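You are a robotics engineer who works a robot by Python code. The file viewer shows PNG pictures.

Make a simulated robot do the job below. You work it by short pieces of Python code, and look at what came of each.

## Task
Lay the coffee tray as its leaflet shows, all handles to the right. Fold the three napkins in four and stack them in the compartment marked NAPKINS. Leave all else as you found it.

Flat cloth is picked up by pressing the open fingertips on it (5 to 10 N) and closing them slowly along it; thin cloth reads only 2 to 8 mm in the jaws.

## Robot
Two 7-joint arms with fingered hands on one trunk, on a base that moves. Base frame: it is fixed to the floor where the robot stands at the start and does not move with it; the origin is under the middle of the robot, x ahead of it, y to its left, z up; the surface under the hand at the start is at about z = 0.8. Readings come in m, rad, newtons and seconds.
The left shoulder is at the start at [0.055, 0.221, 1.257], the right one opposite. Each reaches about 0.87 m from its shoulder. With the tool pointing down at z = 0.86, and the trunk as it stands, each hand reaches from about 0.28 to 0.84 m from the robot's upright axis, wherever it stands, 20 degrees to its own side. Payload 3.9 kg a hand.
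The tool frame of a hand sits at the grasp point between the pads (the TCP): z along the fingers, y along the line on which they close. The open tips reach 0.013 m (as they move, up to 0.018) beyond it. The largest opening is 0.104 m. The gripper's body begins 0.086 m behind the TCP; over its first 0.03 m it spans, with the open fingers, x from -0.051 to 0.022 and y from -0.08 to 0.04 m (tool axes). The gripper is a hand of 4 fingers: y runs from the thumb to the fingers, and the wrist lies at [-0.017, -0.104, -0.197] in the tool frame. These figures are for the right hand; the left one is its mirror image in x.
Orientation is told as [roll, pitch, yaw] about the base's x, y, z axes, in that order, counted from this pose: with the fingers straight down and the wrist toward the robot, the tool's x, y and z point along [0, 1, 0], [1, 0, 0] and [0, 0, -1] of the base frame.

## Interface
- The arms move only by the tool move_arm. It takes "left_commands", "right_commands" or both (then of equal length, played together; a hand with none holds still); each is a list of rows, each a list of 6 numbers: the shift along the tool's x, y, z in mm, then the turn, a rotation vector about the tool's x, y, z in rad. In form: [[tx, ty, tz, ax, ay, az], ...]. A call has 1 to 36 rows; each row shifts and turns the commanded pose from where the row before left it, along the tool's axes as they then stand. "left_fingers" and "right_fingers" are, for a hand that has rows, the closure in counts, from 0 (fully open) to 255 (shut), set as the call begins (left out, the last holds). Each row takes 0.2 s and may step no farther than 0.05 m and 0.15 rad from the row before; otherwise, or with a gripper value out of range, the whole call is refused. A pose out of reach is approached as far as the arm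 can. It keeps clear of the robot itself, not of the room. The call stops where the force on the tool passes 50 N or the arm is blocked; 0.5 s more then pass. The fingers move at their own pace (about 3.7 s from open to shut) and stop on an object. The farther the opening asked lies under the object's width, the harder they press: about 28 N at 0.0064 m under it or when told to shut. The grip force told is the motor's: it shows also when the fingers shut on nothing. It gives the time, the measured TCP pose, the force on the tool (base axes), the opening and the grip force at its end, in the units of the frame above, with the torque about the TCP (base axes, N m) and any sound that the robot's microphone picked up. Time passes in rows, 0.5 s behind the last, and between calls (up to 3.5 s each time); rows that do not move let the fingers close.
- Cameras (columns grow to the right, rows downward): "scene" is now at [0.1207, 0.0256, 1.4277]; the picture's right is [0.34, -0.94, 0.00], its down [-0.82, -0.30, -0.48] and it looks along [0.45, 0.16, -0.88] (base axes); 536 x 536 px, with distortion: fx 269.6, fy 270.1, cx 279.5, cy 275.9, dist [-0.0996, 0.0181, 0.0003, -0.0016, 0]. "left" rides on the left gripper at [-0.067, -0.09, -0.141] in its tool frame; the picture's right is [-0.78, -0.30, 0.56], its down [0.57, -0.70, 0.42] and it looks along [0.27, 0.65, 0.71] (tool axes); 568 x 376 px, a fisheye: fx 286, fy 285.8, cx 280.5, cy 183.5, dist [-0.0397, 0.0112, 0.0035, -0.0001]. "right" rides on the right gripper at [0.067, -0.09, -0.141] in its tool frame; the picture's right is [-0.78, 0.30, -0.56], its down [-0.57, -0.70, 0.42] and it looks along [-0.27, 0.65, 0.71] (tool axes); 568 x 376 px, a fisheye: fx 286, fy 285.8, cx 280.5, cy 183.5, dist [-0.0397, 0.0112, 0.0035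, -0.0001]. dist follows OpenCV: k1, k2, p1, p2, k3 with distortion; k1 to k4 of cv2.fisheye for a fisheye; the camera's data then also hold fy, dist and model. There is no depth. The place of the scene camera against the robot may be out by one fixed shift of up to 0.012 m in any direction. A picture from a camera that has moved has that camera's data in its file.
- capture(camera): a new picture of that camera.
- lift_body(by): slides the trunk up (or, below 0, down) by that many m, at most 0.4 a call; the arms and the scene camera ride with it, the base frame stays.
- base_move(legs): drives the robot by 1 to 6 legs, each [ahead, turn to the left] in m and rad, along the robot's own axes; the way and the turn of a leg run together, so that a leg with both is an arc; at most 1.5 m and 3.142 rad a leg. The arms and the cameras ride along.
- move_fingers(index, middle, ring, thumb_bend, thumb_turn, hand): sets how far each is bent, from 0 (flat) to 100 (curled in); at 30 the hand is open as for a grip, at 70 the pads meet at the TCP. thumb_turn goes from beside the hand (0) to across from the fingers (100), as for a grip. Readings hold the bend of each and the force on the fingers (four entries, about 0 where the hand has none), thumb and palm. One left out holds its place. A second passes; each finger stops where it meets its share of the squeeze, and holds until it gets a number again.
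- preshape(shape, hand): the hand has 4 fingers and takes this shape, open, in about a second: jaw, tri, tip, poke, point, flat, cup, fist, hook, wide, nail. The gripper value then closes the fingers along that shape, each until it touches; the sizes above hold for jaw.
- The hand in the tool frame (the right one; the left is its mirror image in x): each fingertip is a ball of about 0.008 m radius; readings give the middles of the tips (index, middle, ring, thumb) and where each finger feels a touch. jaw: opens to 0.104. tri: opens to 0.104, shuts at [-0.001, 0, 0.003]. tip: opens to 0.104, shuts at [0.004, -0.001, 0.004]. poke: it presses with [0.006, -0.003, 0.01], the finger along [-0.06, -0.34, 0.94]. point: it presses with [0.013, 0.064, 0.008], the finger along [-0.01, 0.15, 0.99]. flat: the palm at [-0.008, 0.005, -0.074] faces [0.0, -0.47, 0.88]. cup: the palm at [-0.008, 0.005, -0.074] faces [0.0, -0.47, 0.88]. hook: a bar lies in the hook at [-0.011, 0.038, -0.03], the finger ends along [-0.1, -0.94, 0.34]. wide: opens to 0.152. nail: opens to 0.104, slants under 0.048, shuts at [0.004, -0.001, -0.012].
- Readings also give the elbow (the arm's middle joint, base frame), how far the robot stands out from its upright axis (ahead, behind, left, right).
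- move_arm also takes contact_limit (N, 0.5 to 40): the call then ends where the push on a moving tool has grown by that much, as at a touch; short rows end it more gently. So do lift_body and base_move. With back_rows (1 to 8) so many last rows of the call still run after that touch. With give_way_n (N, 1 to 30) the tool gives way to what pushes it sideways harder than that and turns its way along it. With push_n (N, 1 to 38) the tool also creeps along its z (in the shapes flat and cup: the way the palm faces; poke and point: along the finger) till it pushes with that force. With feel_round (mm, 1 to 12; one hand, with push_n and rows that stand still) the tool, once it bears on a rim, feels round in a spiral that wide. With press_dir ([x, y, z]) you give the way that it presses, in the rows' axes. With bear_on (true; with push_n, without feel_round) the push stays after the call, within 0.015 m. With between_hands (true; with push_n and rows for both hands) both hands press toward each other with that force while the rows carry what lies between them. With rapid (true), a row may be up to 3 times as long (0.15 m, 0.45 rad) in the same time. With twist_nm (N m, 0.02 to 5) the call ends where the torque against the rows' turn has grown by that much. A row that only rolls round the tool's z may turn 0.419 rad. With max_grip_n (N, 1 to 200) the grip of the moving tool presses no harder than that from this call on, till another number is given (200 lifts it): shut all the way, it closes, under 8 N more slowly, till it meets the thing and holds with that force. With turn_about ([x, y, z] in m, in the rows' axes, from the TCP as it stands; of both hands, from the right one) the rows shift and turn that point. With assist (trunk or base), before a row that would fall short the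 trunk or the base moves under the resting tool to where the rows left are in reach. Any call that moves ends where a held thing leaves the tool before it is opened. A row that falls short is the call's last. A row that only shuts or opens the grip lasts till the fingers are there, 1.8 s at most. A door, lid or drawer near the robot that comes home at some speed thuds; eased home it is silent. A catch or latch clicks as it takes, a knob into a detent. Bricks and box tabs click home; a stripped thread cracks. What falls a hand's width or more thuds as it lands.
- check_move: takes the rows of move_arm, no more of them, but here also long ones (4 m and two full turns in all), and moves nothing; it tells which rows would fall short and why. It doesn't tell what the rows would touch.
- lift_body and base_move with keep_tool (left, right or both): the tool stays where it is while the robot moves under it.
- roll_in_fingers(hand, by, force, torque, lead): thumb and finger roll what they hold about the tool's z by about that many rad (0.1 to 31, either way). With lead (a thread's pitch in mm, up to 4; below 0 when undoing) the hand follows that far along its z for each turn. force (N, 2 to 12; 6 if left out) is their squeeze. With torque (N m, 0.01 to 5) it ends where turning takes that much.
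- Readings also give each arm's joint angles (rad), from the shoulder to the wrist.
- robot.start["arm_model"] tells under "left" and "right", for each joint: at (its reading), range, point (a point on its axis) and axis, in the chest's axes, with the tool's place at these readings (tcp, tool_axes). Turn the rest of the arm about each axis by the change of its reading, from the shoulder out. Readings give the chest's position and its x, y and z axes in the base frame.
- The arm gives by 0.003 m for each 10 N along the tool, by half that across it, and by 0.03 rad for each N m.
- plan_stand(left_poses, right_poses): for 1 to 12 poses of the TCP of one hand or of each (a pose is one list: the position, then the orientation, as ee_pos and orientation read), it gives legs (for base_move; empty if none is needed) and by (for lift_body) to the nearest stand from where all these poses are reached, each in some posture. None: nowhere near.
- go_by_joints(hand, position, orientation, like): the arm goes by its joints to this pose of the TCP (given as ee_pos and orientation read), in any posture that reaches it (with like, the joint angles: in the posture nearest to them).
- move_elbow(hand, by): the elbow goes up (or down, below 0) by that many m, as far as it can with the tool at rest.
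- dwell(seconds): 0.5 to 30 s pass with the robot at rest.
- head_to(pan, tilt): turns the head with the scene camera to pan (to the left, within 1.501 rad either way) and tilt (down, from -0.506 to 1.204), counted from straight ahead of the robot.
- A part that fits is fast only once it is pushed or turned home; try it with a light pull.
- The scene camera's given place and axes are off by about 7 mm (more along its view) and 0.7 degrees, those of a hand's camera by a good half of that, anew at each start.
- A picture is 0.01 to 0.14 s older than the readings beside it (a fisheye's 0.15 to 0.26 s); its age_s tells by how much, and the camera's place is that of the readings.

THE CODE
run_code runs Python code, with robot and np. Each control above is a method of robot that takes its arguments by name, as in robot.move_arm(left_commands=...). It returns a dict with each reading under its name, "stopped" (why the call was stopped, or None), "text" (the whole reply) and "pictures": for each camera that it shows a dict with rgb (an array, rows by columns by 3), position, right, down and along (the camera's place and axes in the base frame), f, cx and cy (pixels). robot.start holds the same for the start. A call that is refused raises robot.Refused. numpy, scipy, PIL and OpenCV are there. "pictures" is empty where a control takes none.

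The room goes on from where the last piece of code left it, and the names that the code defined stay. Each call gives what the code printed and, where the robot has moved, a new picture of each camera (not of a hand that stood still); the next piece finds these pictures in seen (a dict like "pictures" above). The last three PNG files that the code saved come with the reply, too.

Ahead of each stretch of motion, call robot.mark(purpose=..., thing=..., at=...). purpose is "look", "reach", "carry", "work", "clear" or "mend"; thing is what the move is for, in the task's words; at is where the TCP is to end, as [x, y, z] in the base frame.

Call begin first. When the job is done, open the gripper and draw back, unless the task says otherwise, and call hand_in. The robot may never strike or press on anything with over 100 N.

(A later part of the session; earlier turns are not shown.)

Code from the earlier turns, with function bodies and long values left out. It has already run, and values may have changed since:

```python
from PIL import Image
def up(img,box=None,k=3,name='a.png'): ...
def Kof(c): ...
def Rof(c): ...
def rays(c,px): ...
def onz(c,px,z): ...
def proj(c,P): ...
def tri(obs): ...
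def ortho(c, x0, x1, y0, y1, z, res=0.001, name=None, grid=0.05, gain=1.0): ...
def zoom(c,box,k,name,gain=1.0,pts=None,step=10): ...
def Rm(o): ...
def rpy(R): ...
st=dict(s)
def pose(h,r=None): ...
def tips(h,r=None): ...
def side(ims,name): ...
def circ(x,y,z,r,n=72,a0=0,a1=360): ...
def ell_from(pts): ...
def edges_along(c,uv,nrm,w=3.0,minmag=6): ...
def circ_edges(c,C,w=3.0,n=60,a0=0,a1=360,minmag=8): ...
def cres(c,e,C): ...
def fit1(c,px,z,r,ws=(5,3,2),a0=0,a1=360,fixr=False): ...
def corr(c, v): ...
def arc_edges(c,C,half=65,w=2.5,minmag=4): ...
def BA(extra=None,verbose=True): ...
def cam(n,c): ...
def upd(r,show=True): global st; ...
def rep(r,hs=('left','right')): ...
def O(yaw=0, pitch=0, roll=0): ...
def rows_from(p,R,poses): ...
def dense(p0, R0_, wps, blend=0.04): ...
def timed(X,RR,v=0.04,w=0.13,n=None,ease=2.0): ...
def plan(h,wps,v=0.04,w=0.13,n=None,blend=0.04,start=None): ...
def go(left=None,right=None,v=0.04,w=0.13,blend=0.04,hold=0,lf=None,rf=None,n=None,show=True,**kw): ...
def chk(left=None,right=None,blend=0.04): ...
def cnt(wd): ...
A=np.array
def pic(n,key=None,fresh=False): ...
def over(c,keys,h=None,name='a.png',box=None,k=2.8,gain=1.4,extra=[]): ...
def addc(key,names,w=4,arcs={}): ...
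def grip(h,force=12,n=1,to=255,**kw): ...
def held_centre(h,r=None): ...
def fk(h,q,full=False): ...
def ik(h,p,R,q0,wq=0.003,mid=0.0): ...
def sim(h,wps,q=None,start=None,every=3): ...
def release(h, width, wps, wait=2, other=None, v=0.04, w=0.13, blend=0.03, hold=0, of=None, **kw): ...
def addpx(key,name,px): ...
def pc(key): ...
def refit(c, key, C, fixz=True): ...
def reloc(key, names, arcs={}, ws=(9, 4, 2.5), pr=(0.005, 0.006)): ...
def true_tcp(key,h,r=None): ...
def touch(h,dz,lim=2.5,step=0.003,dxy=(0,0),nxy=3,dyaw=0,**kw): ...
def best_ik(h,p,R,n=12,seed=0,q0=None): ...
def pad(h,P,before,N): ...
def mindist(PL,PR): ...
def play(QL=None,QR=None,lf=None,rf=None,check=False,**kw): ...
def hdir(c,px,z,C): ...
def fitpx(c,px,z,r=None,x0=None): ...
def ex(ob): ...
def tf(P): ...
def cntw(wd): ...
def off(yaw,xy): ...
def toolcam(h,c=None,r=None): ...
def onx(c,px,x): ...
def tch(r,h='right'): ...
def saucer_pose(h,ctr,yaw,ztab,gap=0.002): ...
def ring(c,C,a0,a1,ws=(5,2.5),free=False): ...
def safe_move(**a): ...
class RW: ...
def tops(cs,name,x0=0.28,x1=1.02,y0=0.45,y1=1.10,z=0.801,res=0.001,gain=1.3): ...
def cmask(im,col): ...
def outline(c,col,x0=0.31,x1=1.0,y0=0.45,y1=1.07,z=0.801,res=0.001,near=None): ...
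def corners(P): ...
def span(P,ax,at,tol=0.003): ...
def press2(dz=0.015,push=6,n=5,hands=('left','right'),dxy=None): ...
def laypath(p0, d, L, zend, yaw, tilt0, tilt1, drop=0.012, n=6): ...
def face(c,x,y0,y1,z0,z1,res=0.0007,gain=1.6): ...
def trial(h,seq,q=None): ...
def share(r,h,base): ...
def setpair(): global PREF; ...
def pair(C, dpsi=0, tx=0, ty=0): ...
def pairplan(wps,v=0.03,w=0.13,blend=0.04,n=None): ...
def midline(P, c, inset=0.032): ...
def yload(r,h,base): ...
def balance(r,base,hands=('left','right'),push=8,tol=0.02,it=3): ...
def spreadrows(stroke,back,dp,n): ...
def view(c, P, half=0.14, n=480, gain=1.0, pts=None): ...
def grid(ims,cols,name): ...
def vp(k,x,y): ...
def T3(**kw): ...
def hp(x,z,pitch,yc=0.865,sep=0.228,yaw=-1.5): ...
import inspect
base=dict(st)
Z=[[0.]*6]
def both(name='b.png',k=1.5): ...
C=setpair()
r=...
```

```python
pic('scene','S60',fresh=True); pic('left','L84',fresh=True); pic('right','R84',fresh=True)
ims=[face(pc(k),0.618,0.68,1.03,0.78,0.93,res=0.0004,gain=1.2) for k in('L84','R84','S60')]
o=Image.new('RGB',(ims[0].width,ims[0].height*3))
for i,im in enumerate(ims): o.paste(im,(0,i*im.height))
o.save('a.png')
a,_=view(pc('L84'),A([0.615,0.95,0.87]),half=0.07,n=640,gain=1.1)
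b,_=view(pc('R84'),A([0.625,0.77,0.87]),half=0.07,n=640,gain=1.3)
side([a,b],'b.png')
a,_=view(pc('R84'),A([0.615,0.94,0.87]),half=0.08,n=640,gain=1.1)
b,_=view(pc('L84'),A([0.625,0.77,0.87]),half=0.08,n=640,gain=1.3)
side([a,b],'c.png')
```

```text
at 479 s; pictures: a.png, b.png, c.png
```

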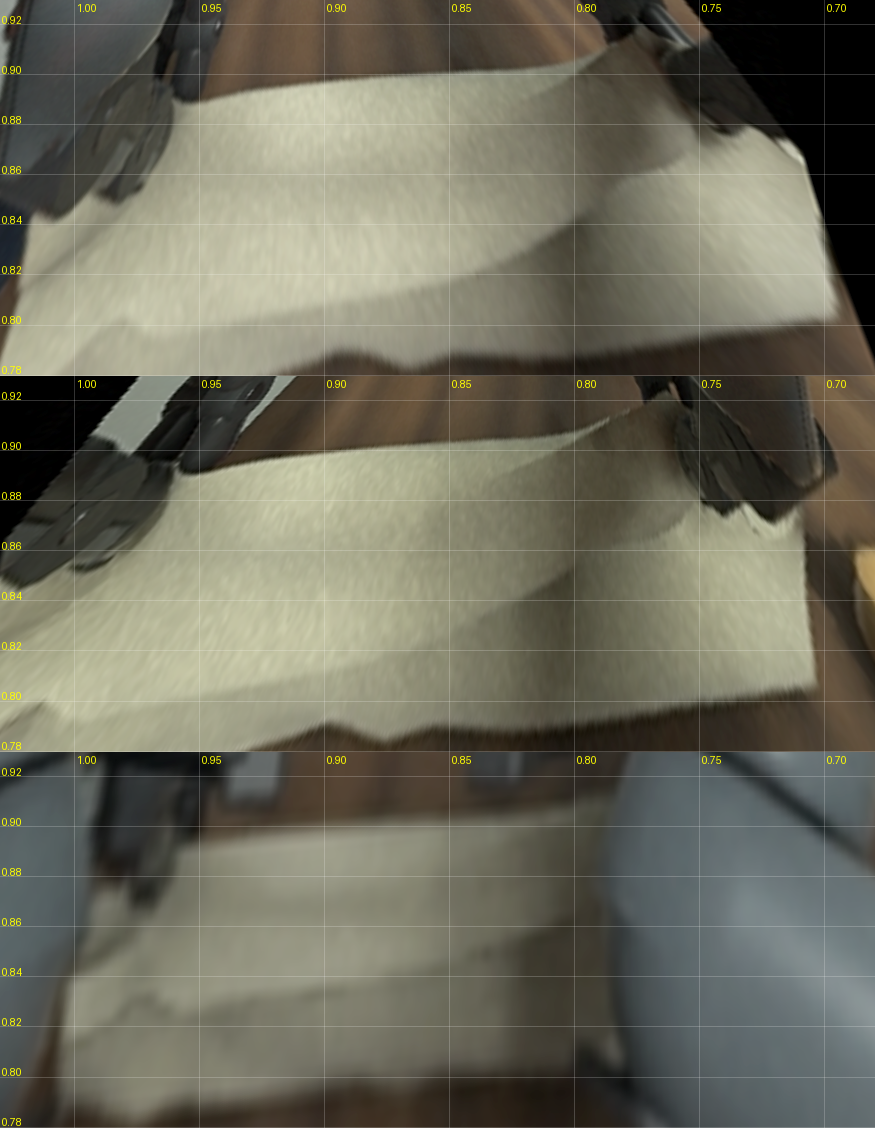

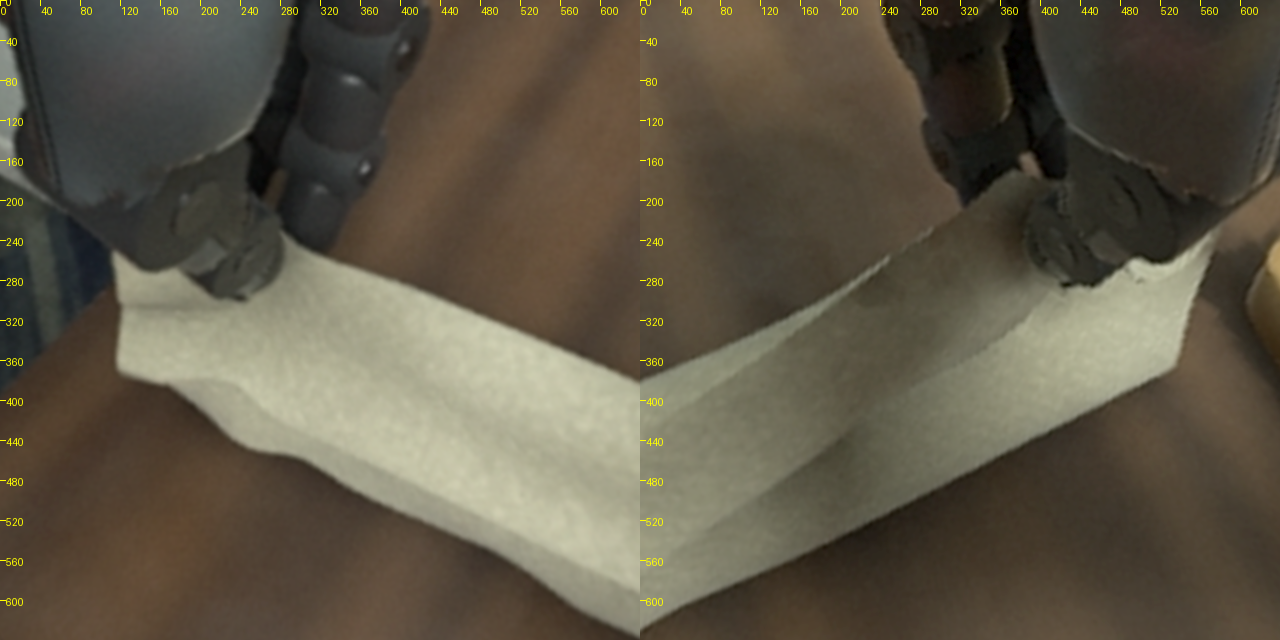

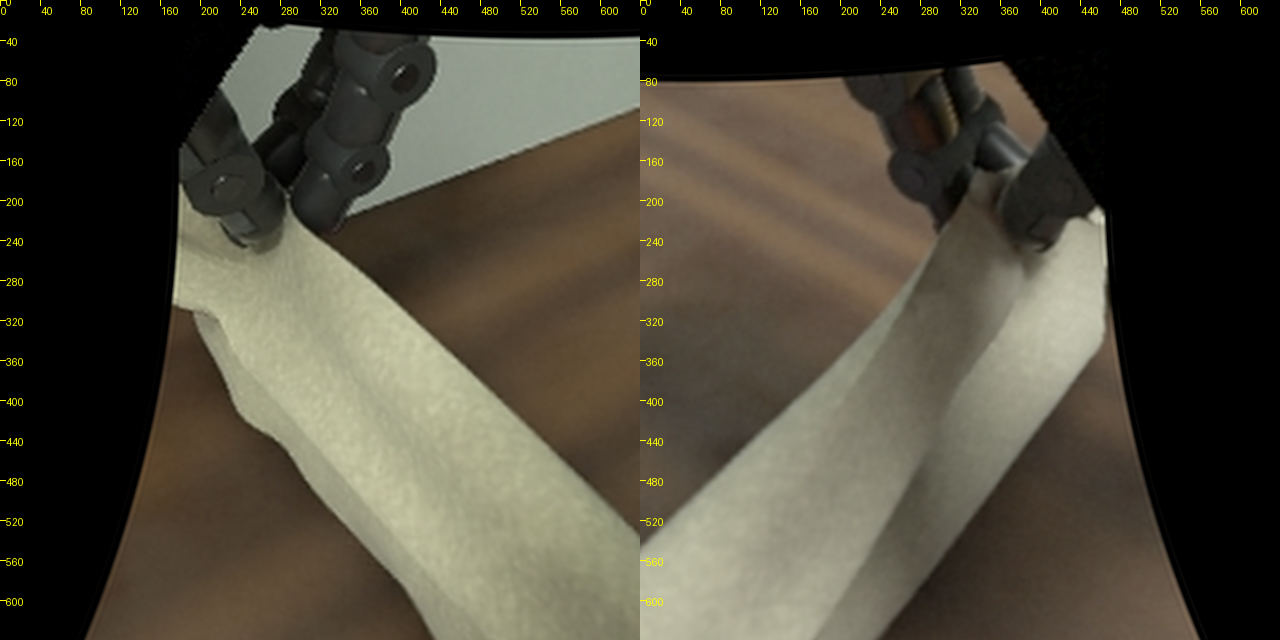

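```python
robot.mark(purpose='mend',thing='beige napkin',at=[0.505,0.857,0.836])
yc=C[1]
QL,QR=pairplan([(A([0.585,yc,0.884]),0,5),(A([0.54,yc,0.858]),0,14),(A([0.505,yc,0.838]),0,20)],v=0.016,blend=0.03)
print(len(QL)); r=play(QL,QR); both()
```

```text
11
t 481.5 stopped: None
  left [0.4988 0.9648 0.8375] [-0.2 18.8  2.8] F [-0.4, 0.1, 0.0] w 0.0013 g 15.0 ff [0.0, 0.1, 0.0, 0.1, 0.0, 0.0] el [0.209, 1.2202, 1.091]
  right [0.5099 0.7511 0.8383] [ 0.  18.9  2.5] F [0.8, -0.4, 0.6] w 0.0036 g 14.9 ff [0.1, 0.0, 0.1, 0.0, 0.1, 0.1] el [0.2679, 0.4569, 1.0081]
  > left joints allow a turn about the tool's z of: [4.014, -0.873]
  > right joints allow a turn about the tool's z of: [0.698, -4.014]
at 482 s; pictures: scene, right, left, b.png
```

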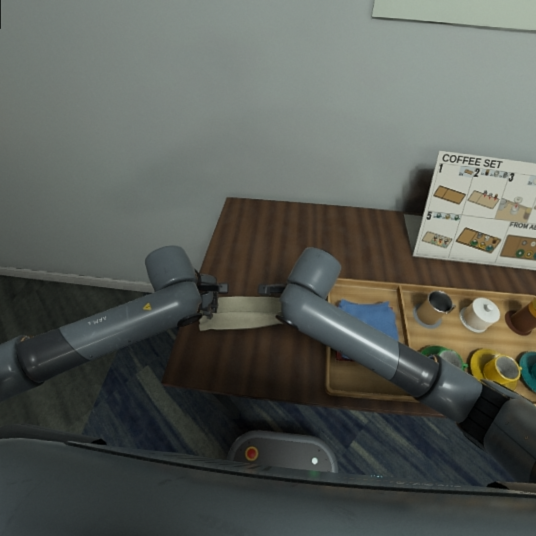

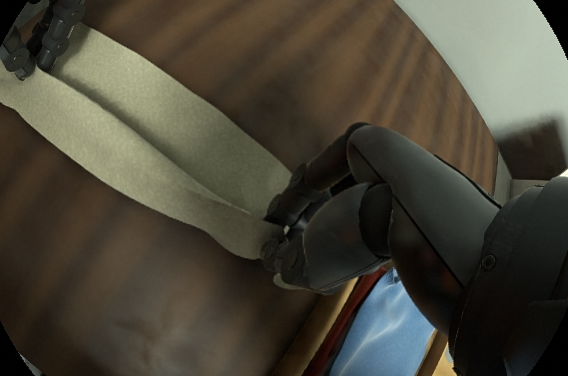

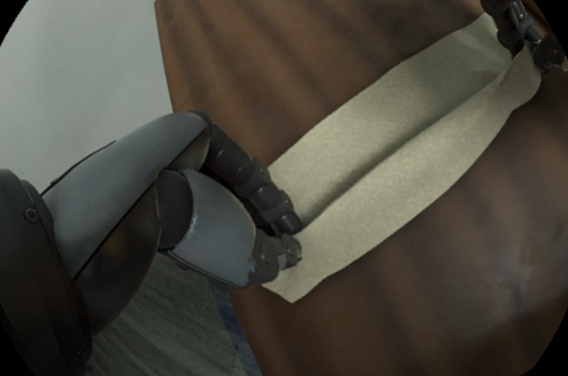

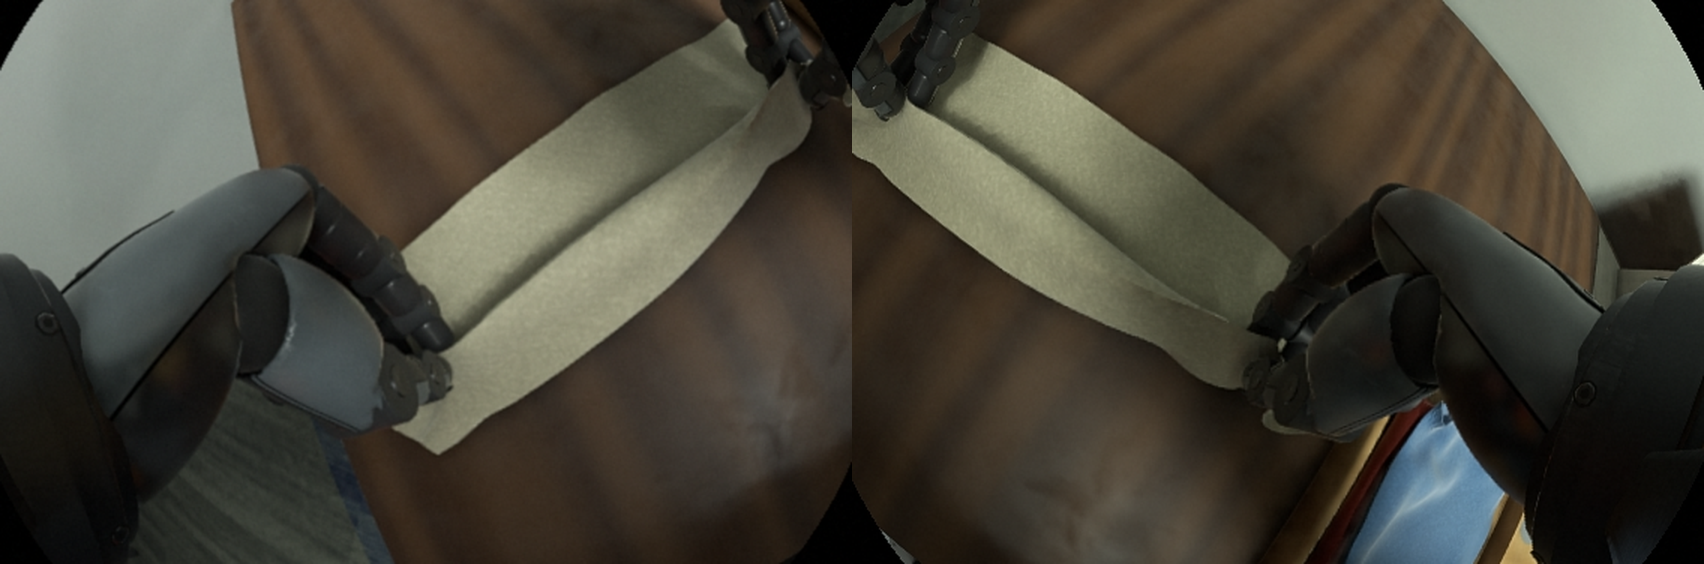

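```python
pic('scene','S61',fresh=True); pic('left','L85',fresh=True); pic('right','R85',fresh=True)
tops([pc('L85'),pc('R85')],'c.png',0.40,0.64,0.66,1.06,0.803,0.0005,1.1)
tops([pc('S61')],'a.png',0.40,0.64,0.66,1.06,0.803,0.0005,1.1)
a,_=view(pc('R85'),A([0.50,0.95,0.83]),half=0.08,n=640,gain=1.1)
b,_=view(pc('L85'),A([0.51,0.77,0.83]),half=0.08,n=640,gain=1.3)
side([a,b],'b.png')
print(pc('L85')['position'],pc('R85')['position'],pc('S61')['position'])
```

```text
[0.4654 0.9004 0.9941] [0.4708 0.8155 1.0025] [0.2091 0.7692 1.4256]
at 482 s; pictures: c.png, a.png, b.png
```

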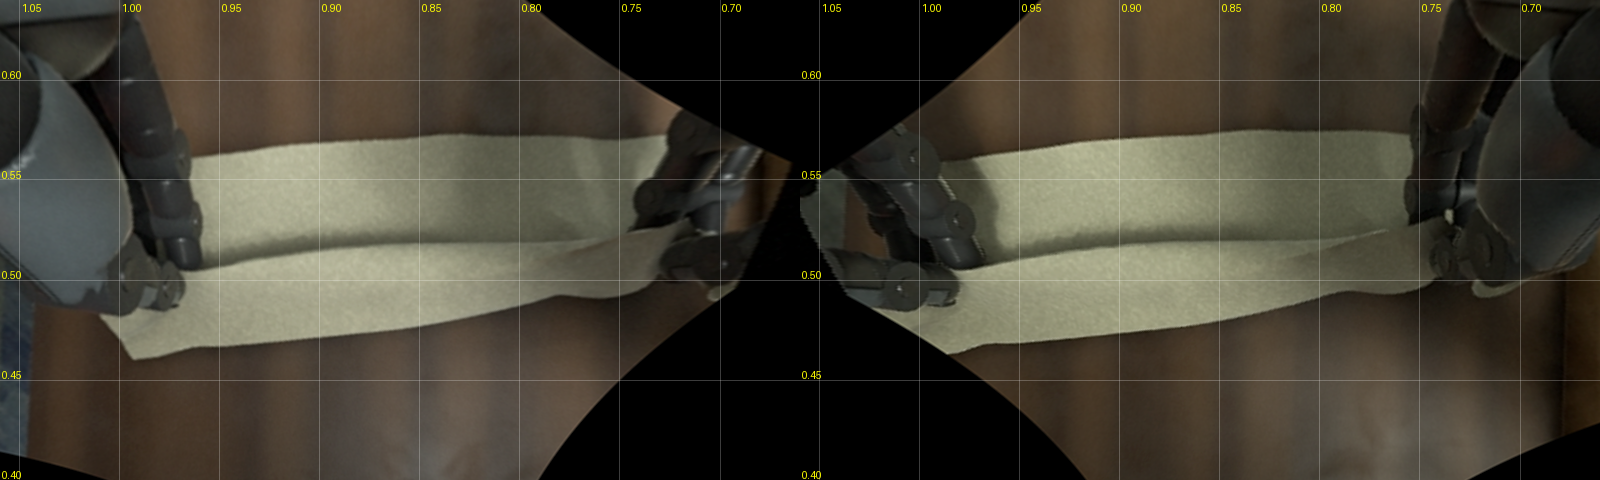

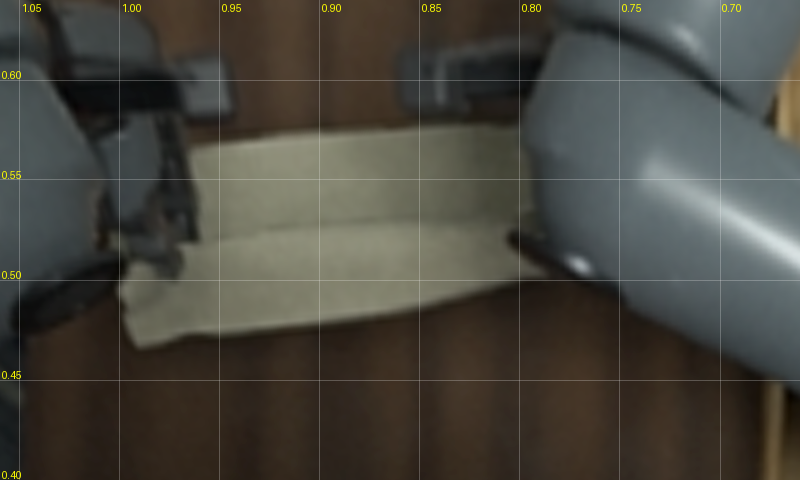

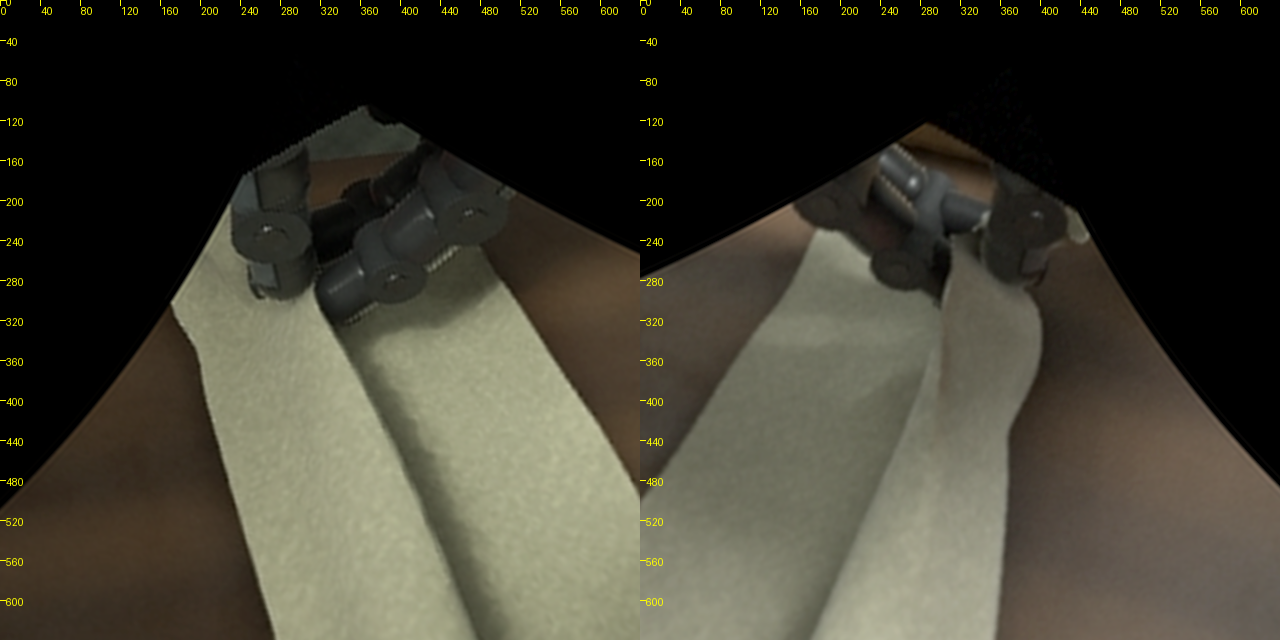

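```python
robot.mark(purpose='mend',thing='beige napkin',at=[0.468,0.857,0.816])
QL,QR=pairplan([(A([0.483,yc,0.828]),-2,18),(A([0.468,yc,0.821]),-4,7)],v=0.01,w=0.07,blend=0.01)
print(len(QL)); r=play(QL,QR)
base=dict(st)
r=press2(dz=0.003,push=4,n=3); both()
```

```text
8
t 484.1 stopped: None
  left [0.4708 0.9638 0.8214] [-0.3  5.4 -1.6] F [-0.4, 0.0, 0.6] w 0.0013 g 15.2 ff [0.0, 0.0, 0.0, 0.1, 0.1, 0.0] el [0.15, 1.231, 1.095]
  right [0.4668 0.7505 0.8205] [ 0.5  6.3 -1.3] F [0.7, -0.3, 1.4] w 0.0037 g 15.2 ff [0.0, 0.1, 0.0, 0.0, 0.0, 0.0] el [0.214, 0.433, 0.995]
  > left joints allow a turn about the tool's z of: [4.363, -0.873]
  > right joints allow a turn about the tool's z of: [0.873, -4.538]
t 485.5 stopped: None
  left [0.4708 0.9637 0.8157] [-0.3  5.4 -1.5] F [-0.8, -0.7, 2.3] w 0.0013 g 14.7 ff [0.0, 0.0, 0.1, 0.0, 0.0, 0.0] el [0.1499, 1.229, 1.0919]
  right [0.4667 0.7504 0.8159] [ 0.5  6.2 -1.3] F [0.8, -0.1, 2.9] w 0.0037 g 14.8 ff [0.1, 0.0, 0.1, 0.0, 0.1, 0.0] el [0.2129, 0.4331, 0.9951]
  > left joints allow a turn about the tool's z of: [4.363, -0.873]
  > right joints allow a turn about the tool's z of: [0.873, -4.538]
   tips [[-0.0072, 0.0073, 0.0044], [0.011, 0.0061, 0.0024], [0.03, -0.0045, -0.0634], [-0.0013, -0.0076, 0.0019]] [70.0, 71.0, 100.0, 69.0, 100.0] []
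   tips [[0.0075, 0.0092, 0.004], [-0.0108, 0.0075, 0.0027], [-0.0301, -0.0038, -0.0641], [0.0004, -0.0074, 0.0012]] [69.0, 71.0, 100.0, 69.0, 100.0] []
at 485 s; pictures: scene, right, left, b.png
```

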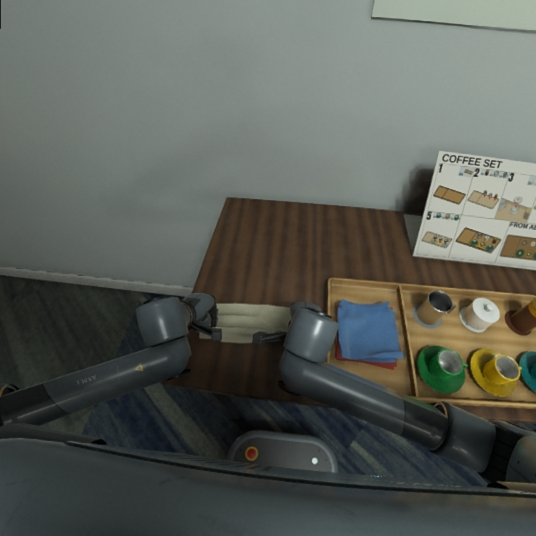

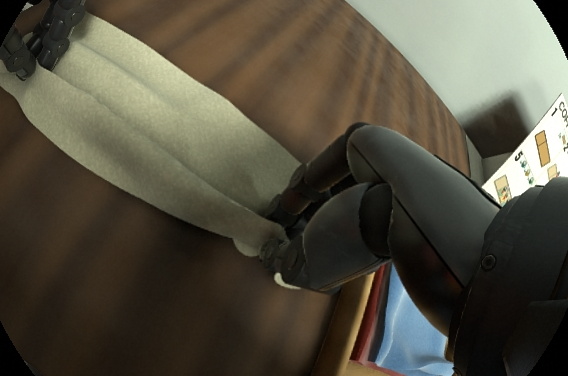

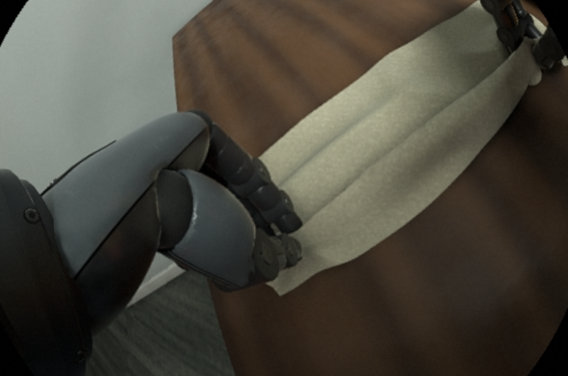

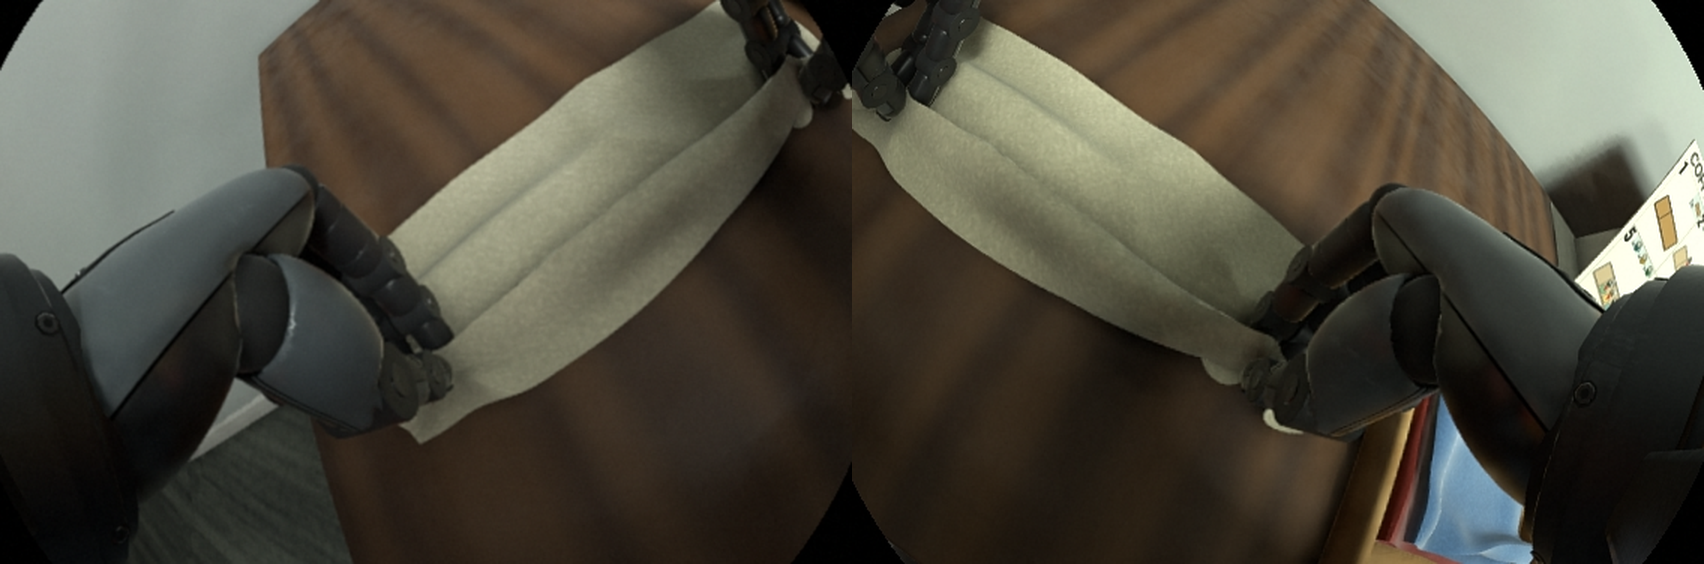

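```python
rep(st)
pic('scene','S62',fresh=True); pic('left','L86',fresh=True); pic('right','R86',fresh=True)
tops([pc('L86'),pc('R86')],'c.png',0.38,0.62,0.66,1.06,0.803,0.0005,1.1)
a,_=view(pc('R86'),A([0.47,0.95,0.815]),half=0.07,n=640,gain=1.1)
b,_=view(pc('L86'),A([0.47,0.77,0.815]),half=0.07,n=640,gain=1.3)
side([a,b],'b.png')
```

```text
t 485.5 stopped: None
  left [0.4708 0.9637 0.8157] [-0.3  5.4 -1.5] F [-0.8, -0.7, 2.3] w 0.0013 g 14.7 ff [0.0, 0.0, 0.1, 0.0, 0.0, 0.0] el [0.1499, 1.229, 1.0919]
  right [0.4667 0.7504 0.8159] [ 0.5  6.2 -1.3] F [0.8, -0.1, 2.9] w 0.0037 g 14.8 ff [0.1, 0.0, 0.1, 0.0, 0.1, 0.0] el [0.2129, 0.4331, 0.9951]
  > left joints allow a turn about the tool's z of: [4.363, -0.873]
  > right joints allow a turn about the tool's z of: [0.873, -4.538]
at 485 s; pictures: c.png, b.png
```

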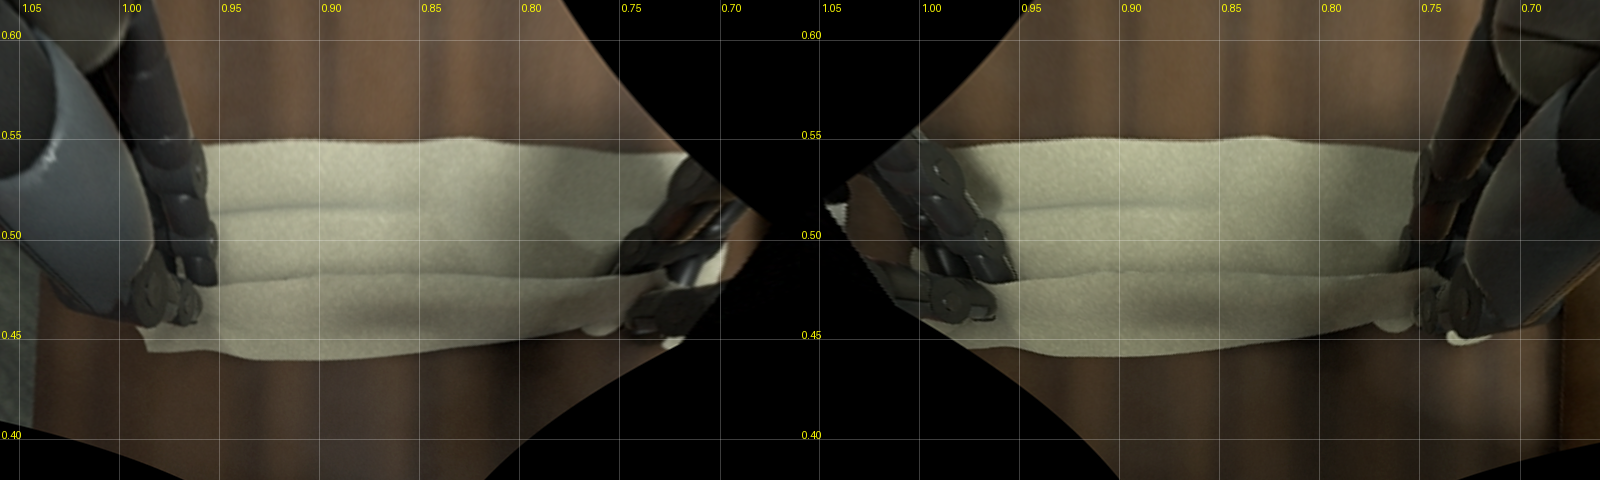

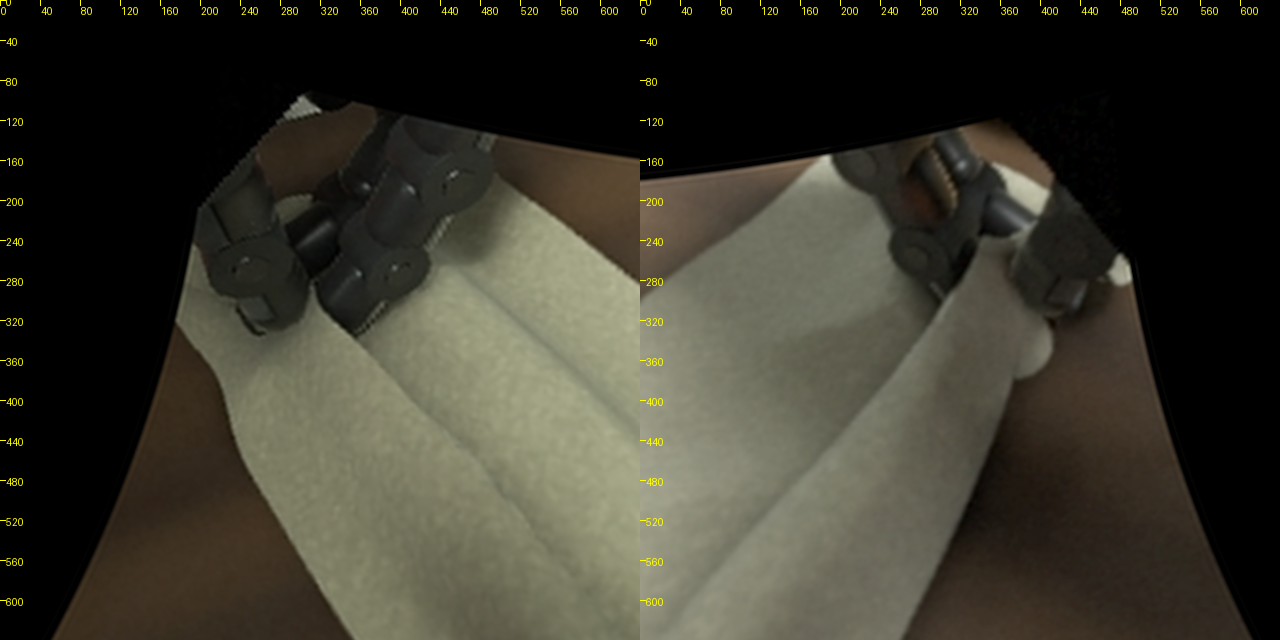

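```python
robot.mark(purpose='mend',thing='beige napkin',at=[0.50,0.857,0.819])
def lin(h,d,n,hold=0):
    p,R=pose(h); return rows_from(p,R,[(p+A(d)*(i+1)/n,R) for i in range(n)])+[[0.]*6]*hold
r=upd(robot.move_arm(left_commands=lin('left',[0.027,0,0.003],11,1),right_commands=lin('right',[0.033,0,0.003],11,1),left_fingers=cnt(0.066),right_fingers=cnt(0.066),push_n=4))
pic('left','L87',fresh=True); pic('right','R87',fresh=True)
tops([pc('L87'),pc('R87')],'c.png',0.40,0.66,0.66,1.06,0.803,0.0005,1.1)
```

```text
t 488.4 stopped: None
  left [0.4965 0.9644 0.8183] [-0.2  5.  -1.5] F [-1.4, -0.2, 3.8] w 0.0678 g 0.1 ff [0.0, 0.0, 0.0, 0.1, 0.0, 0.0] el [0.1669, 1.2237, 1.0861]
  right [0.4994 0.7514 0.8189] [ 0.4  5.9 -1.3] F [-1.0, -0.5, 4.9] w 0.0653 g 0.0 ff [0.0, 0.0, 0.0, 0.0, 0.1, 0.0] el [0.2309, 0.4431, 0.9969]
  > left joints allow a turn about the tool's z of: [4.189, -0.873]
  > right joints allow a turn about the tool's z of: [0.873, -4.363]
at 488 s; pictures: scene, right, left, c.png
```

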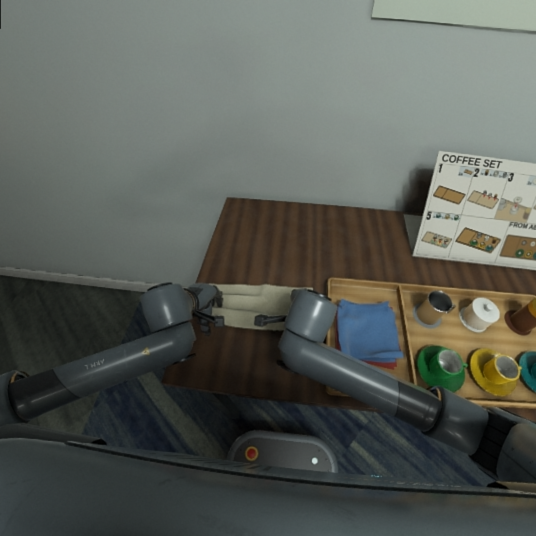

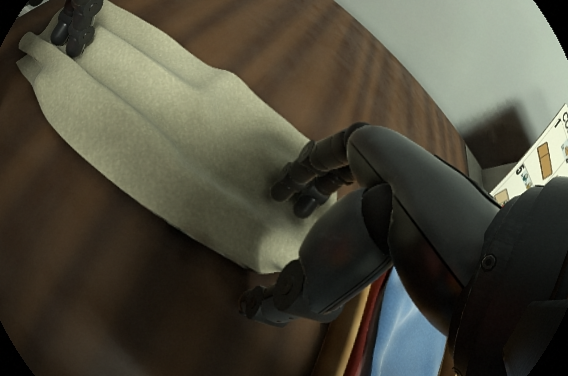

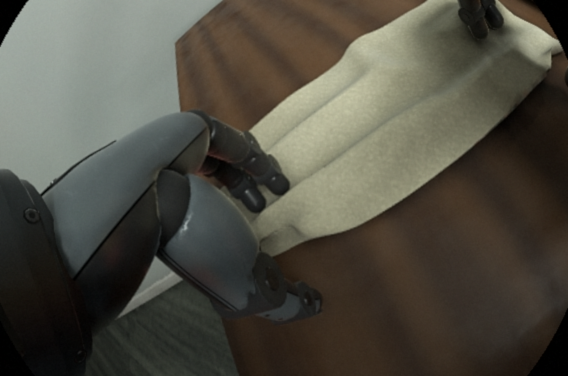

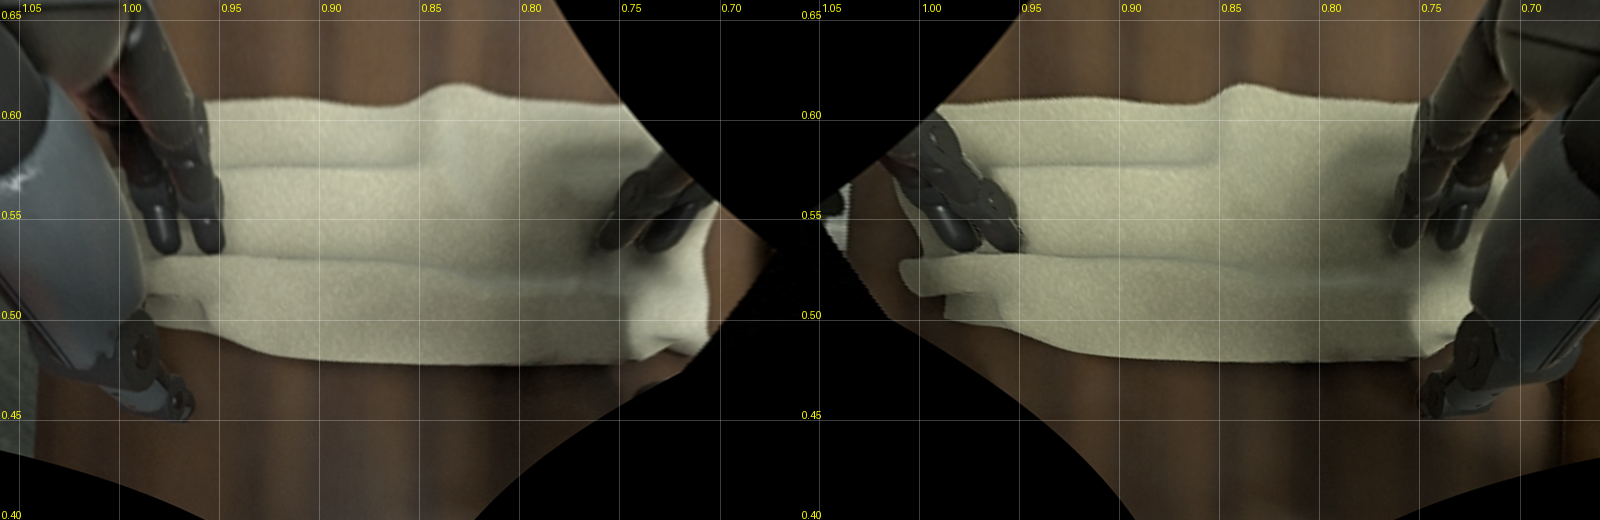

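```python
pic('scene','S63',fresh=True)
def enh(I,lo=40,hi=215):
    a=np.asarray(I).astype(float); return Image.fromarray(np.clip((a-lo)/(hi-lo)*255,0,255).astype(np.uint8))
a,_=view(pc('L87'),A([0.59,0.85,0.805]),half=0.08,n=700)
b,_=view(pc('R87'),A([0.59,0.87,0.805]),half=0.08,n=700)
side([enh(a),enh(b)],'a.png')
a,_=view(pc('R87'),A([0.54,0.97,0.805]),half=0.08,n=700)
b,_=view(pc('L87'),A([0.54,0.74,0.805]),half=0.08,n=700)
side([enh(a,20,200),enh(b,20,220)],'b.png')
tops([pc('S63')],'c.png',0.42,0.66,0.66,1.06,0.803,0.0005,1.0)
```

```text
at 488 s; pictures: a.png, b.png, c.png
```

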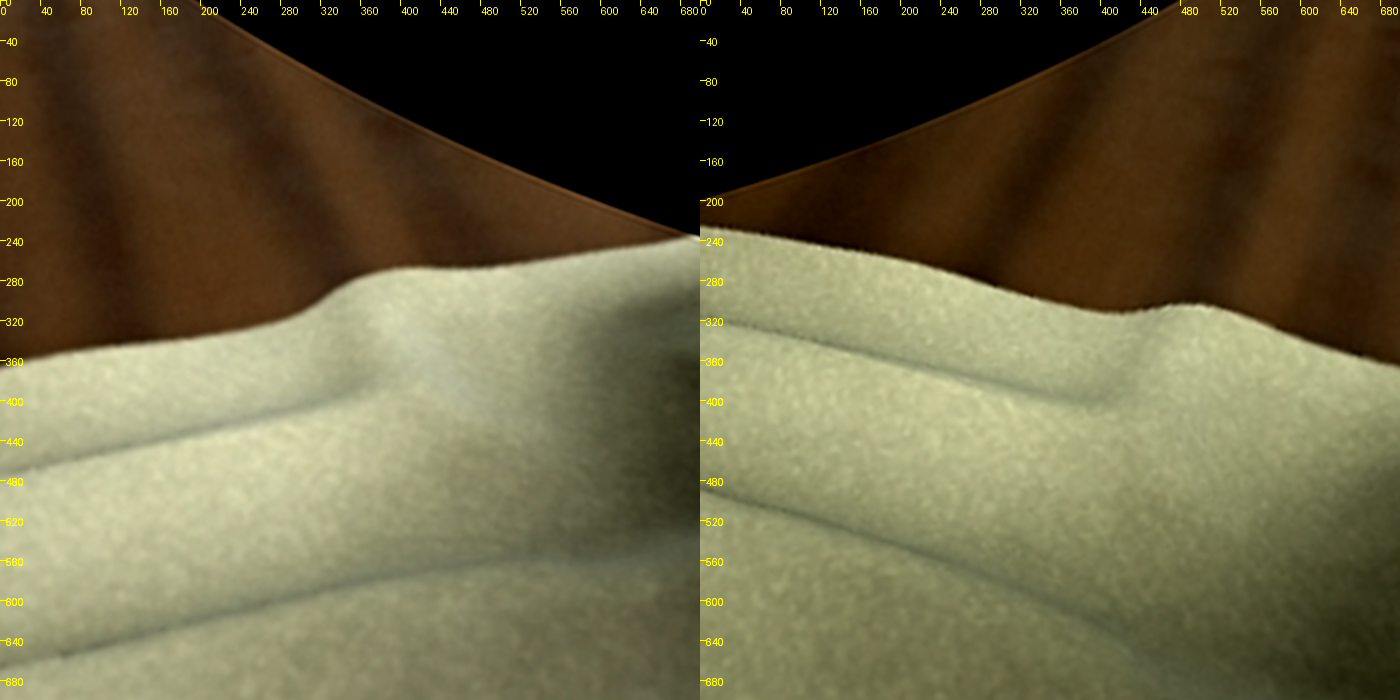

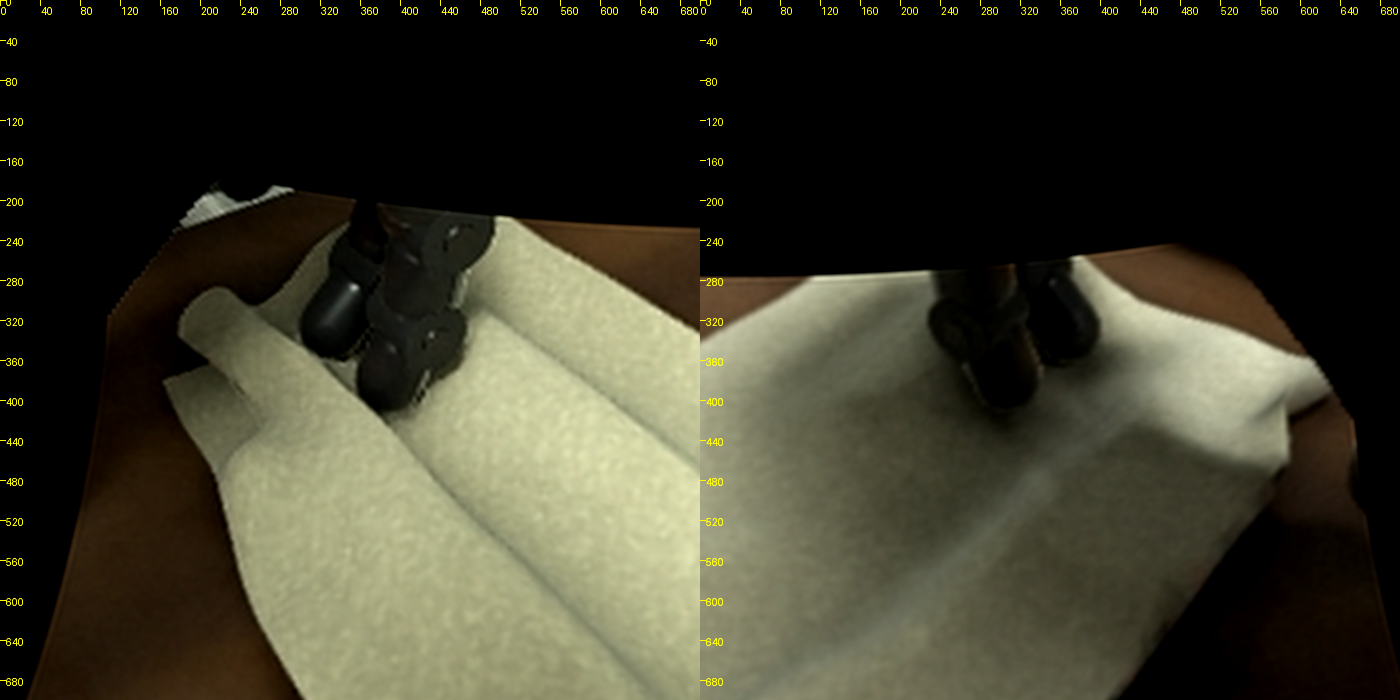

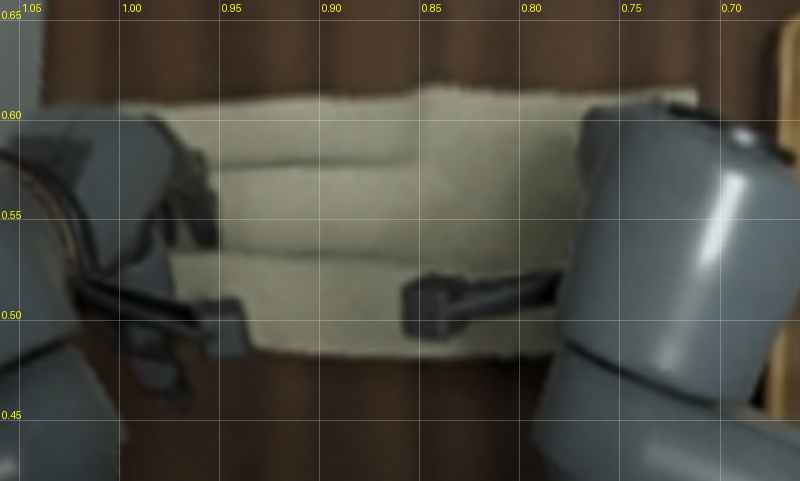

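```python
robot.mark(purpose='reach',thing='beige napkin',at=[0.545,0.857,0.836])
pl,Rl=pose('left'); pr,Rr=pose('right')
L=[(pl+[0,0,0.035],O(-4,4)),(A([0.505,0.955,0.872]),O(-80,-0.6))]
R_=[(pr+[0,0,0.035],O(2,4)),(A([0.565,0.785,0.872]),O(80,-0.2))]
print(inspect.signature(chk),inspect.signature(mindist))
try: chk(left=L,right=R_)
except Exception as e: print('chk',e)
```

```text
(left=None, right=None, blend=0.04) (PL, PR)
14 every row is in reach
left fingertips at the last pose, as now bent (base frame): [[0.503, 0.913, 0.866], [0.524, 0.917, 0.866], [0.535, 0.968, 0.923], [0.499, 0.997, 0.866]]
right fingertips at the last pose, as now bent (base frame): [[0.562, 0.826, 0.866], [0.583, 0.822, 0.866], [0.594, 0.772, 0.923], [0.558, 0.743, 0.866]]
at 488 s; pictures: scene
```

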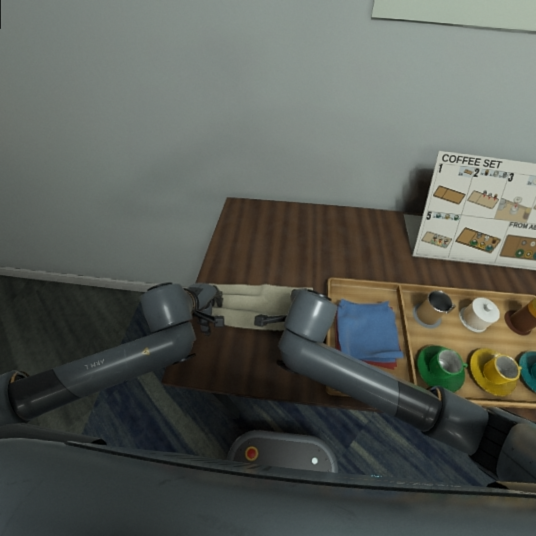

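```python
L=[(pl+[0,0,0.035],O(-4,4)),(A([0.497,0.96,0.872]),O(-80,-0.6))]
R_=[(pr+[0,0,0.035],O(2,4)),(A([0.572,0.78,0.872]),O(80,-0.2))]
PL=plan('left',L,0.04,0.13,14,0.02); PR=plan('right',R_,0.04,0.13,14,0.02)
d=mindist(PL,PR); print(d)
```

```text
[0.21 0.21 0.19 0.18 0.17 0.16 0.15 0.14 0.14 0.13 0.13 0.13 0.13 0.13]
at 488 s; pictures: none, as the robot has not moved
```

```python
r=play(PL,PR)
pic('scene','S64',fresh=True); pic('left','L88',fresh=True); pic('right','R88',fresh=True)
tops([pc('L88'),pc('R88')],'c.png',0.42,0.66,0.66,1.06,0.803,0.0005,1.1)
a,_=view(pc('L88'),A([0.55,0.985,0.805]),half=0.08,n=700)
b,_=view(pc('R88'),A([0.55,0.73,0.805]),half=0.08,n=700)
side([enh(a,20,220),enh(b,20,220)],'b.png')
```

```text
t 491.7 stopped: None
  left [0.4984 0.9602 0.87  ] [ -0.4  -0.7 -80.4] F [-0.4, -0.2, -0.2] w 0.0679 g 0.0 ff [0.1, 0.1, 0.0, 0.0, 0.0, 0.1] el [0.244, 1.26, 1.218]
  right [0.5731 0.7794 0.8698] [ 0.2 -0.2 80. ] F [0.5, -0.6, 0.6] w 0.0657 g 0.1 ff [0.1, 0.1, 0.0, 0.0, 0.0, 0.1] el [0.352, 0.401, 1.1098]
  > left joints allow a turn about the tool's z of: [2.967, -2.443]
  > right joints allow a turn about the tool's z of: [2.443, -2.793]
at 492 s; pictures: scene, right, left, c.png, b.png
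```

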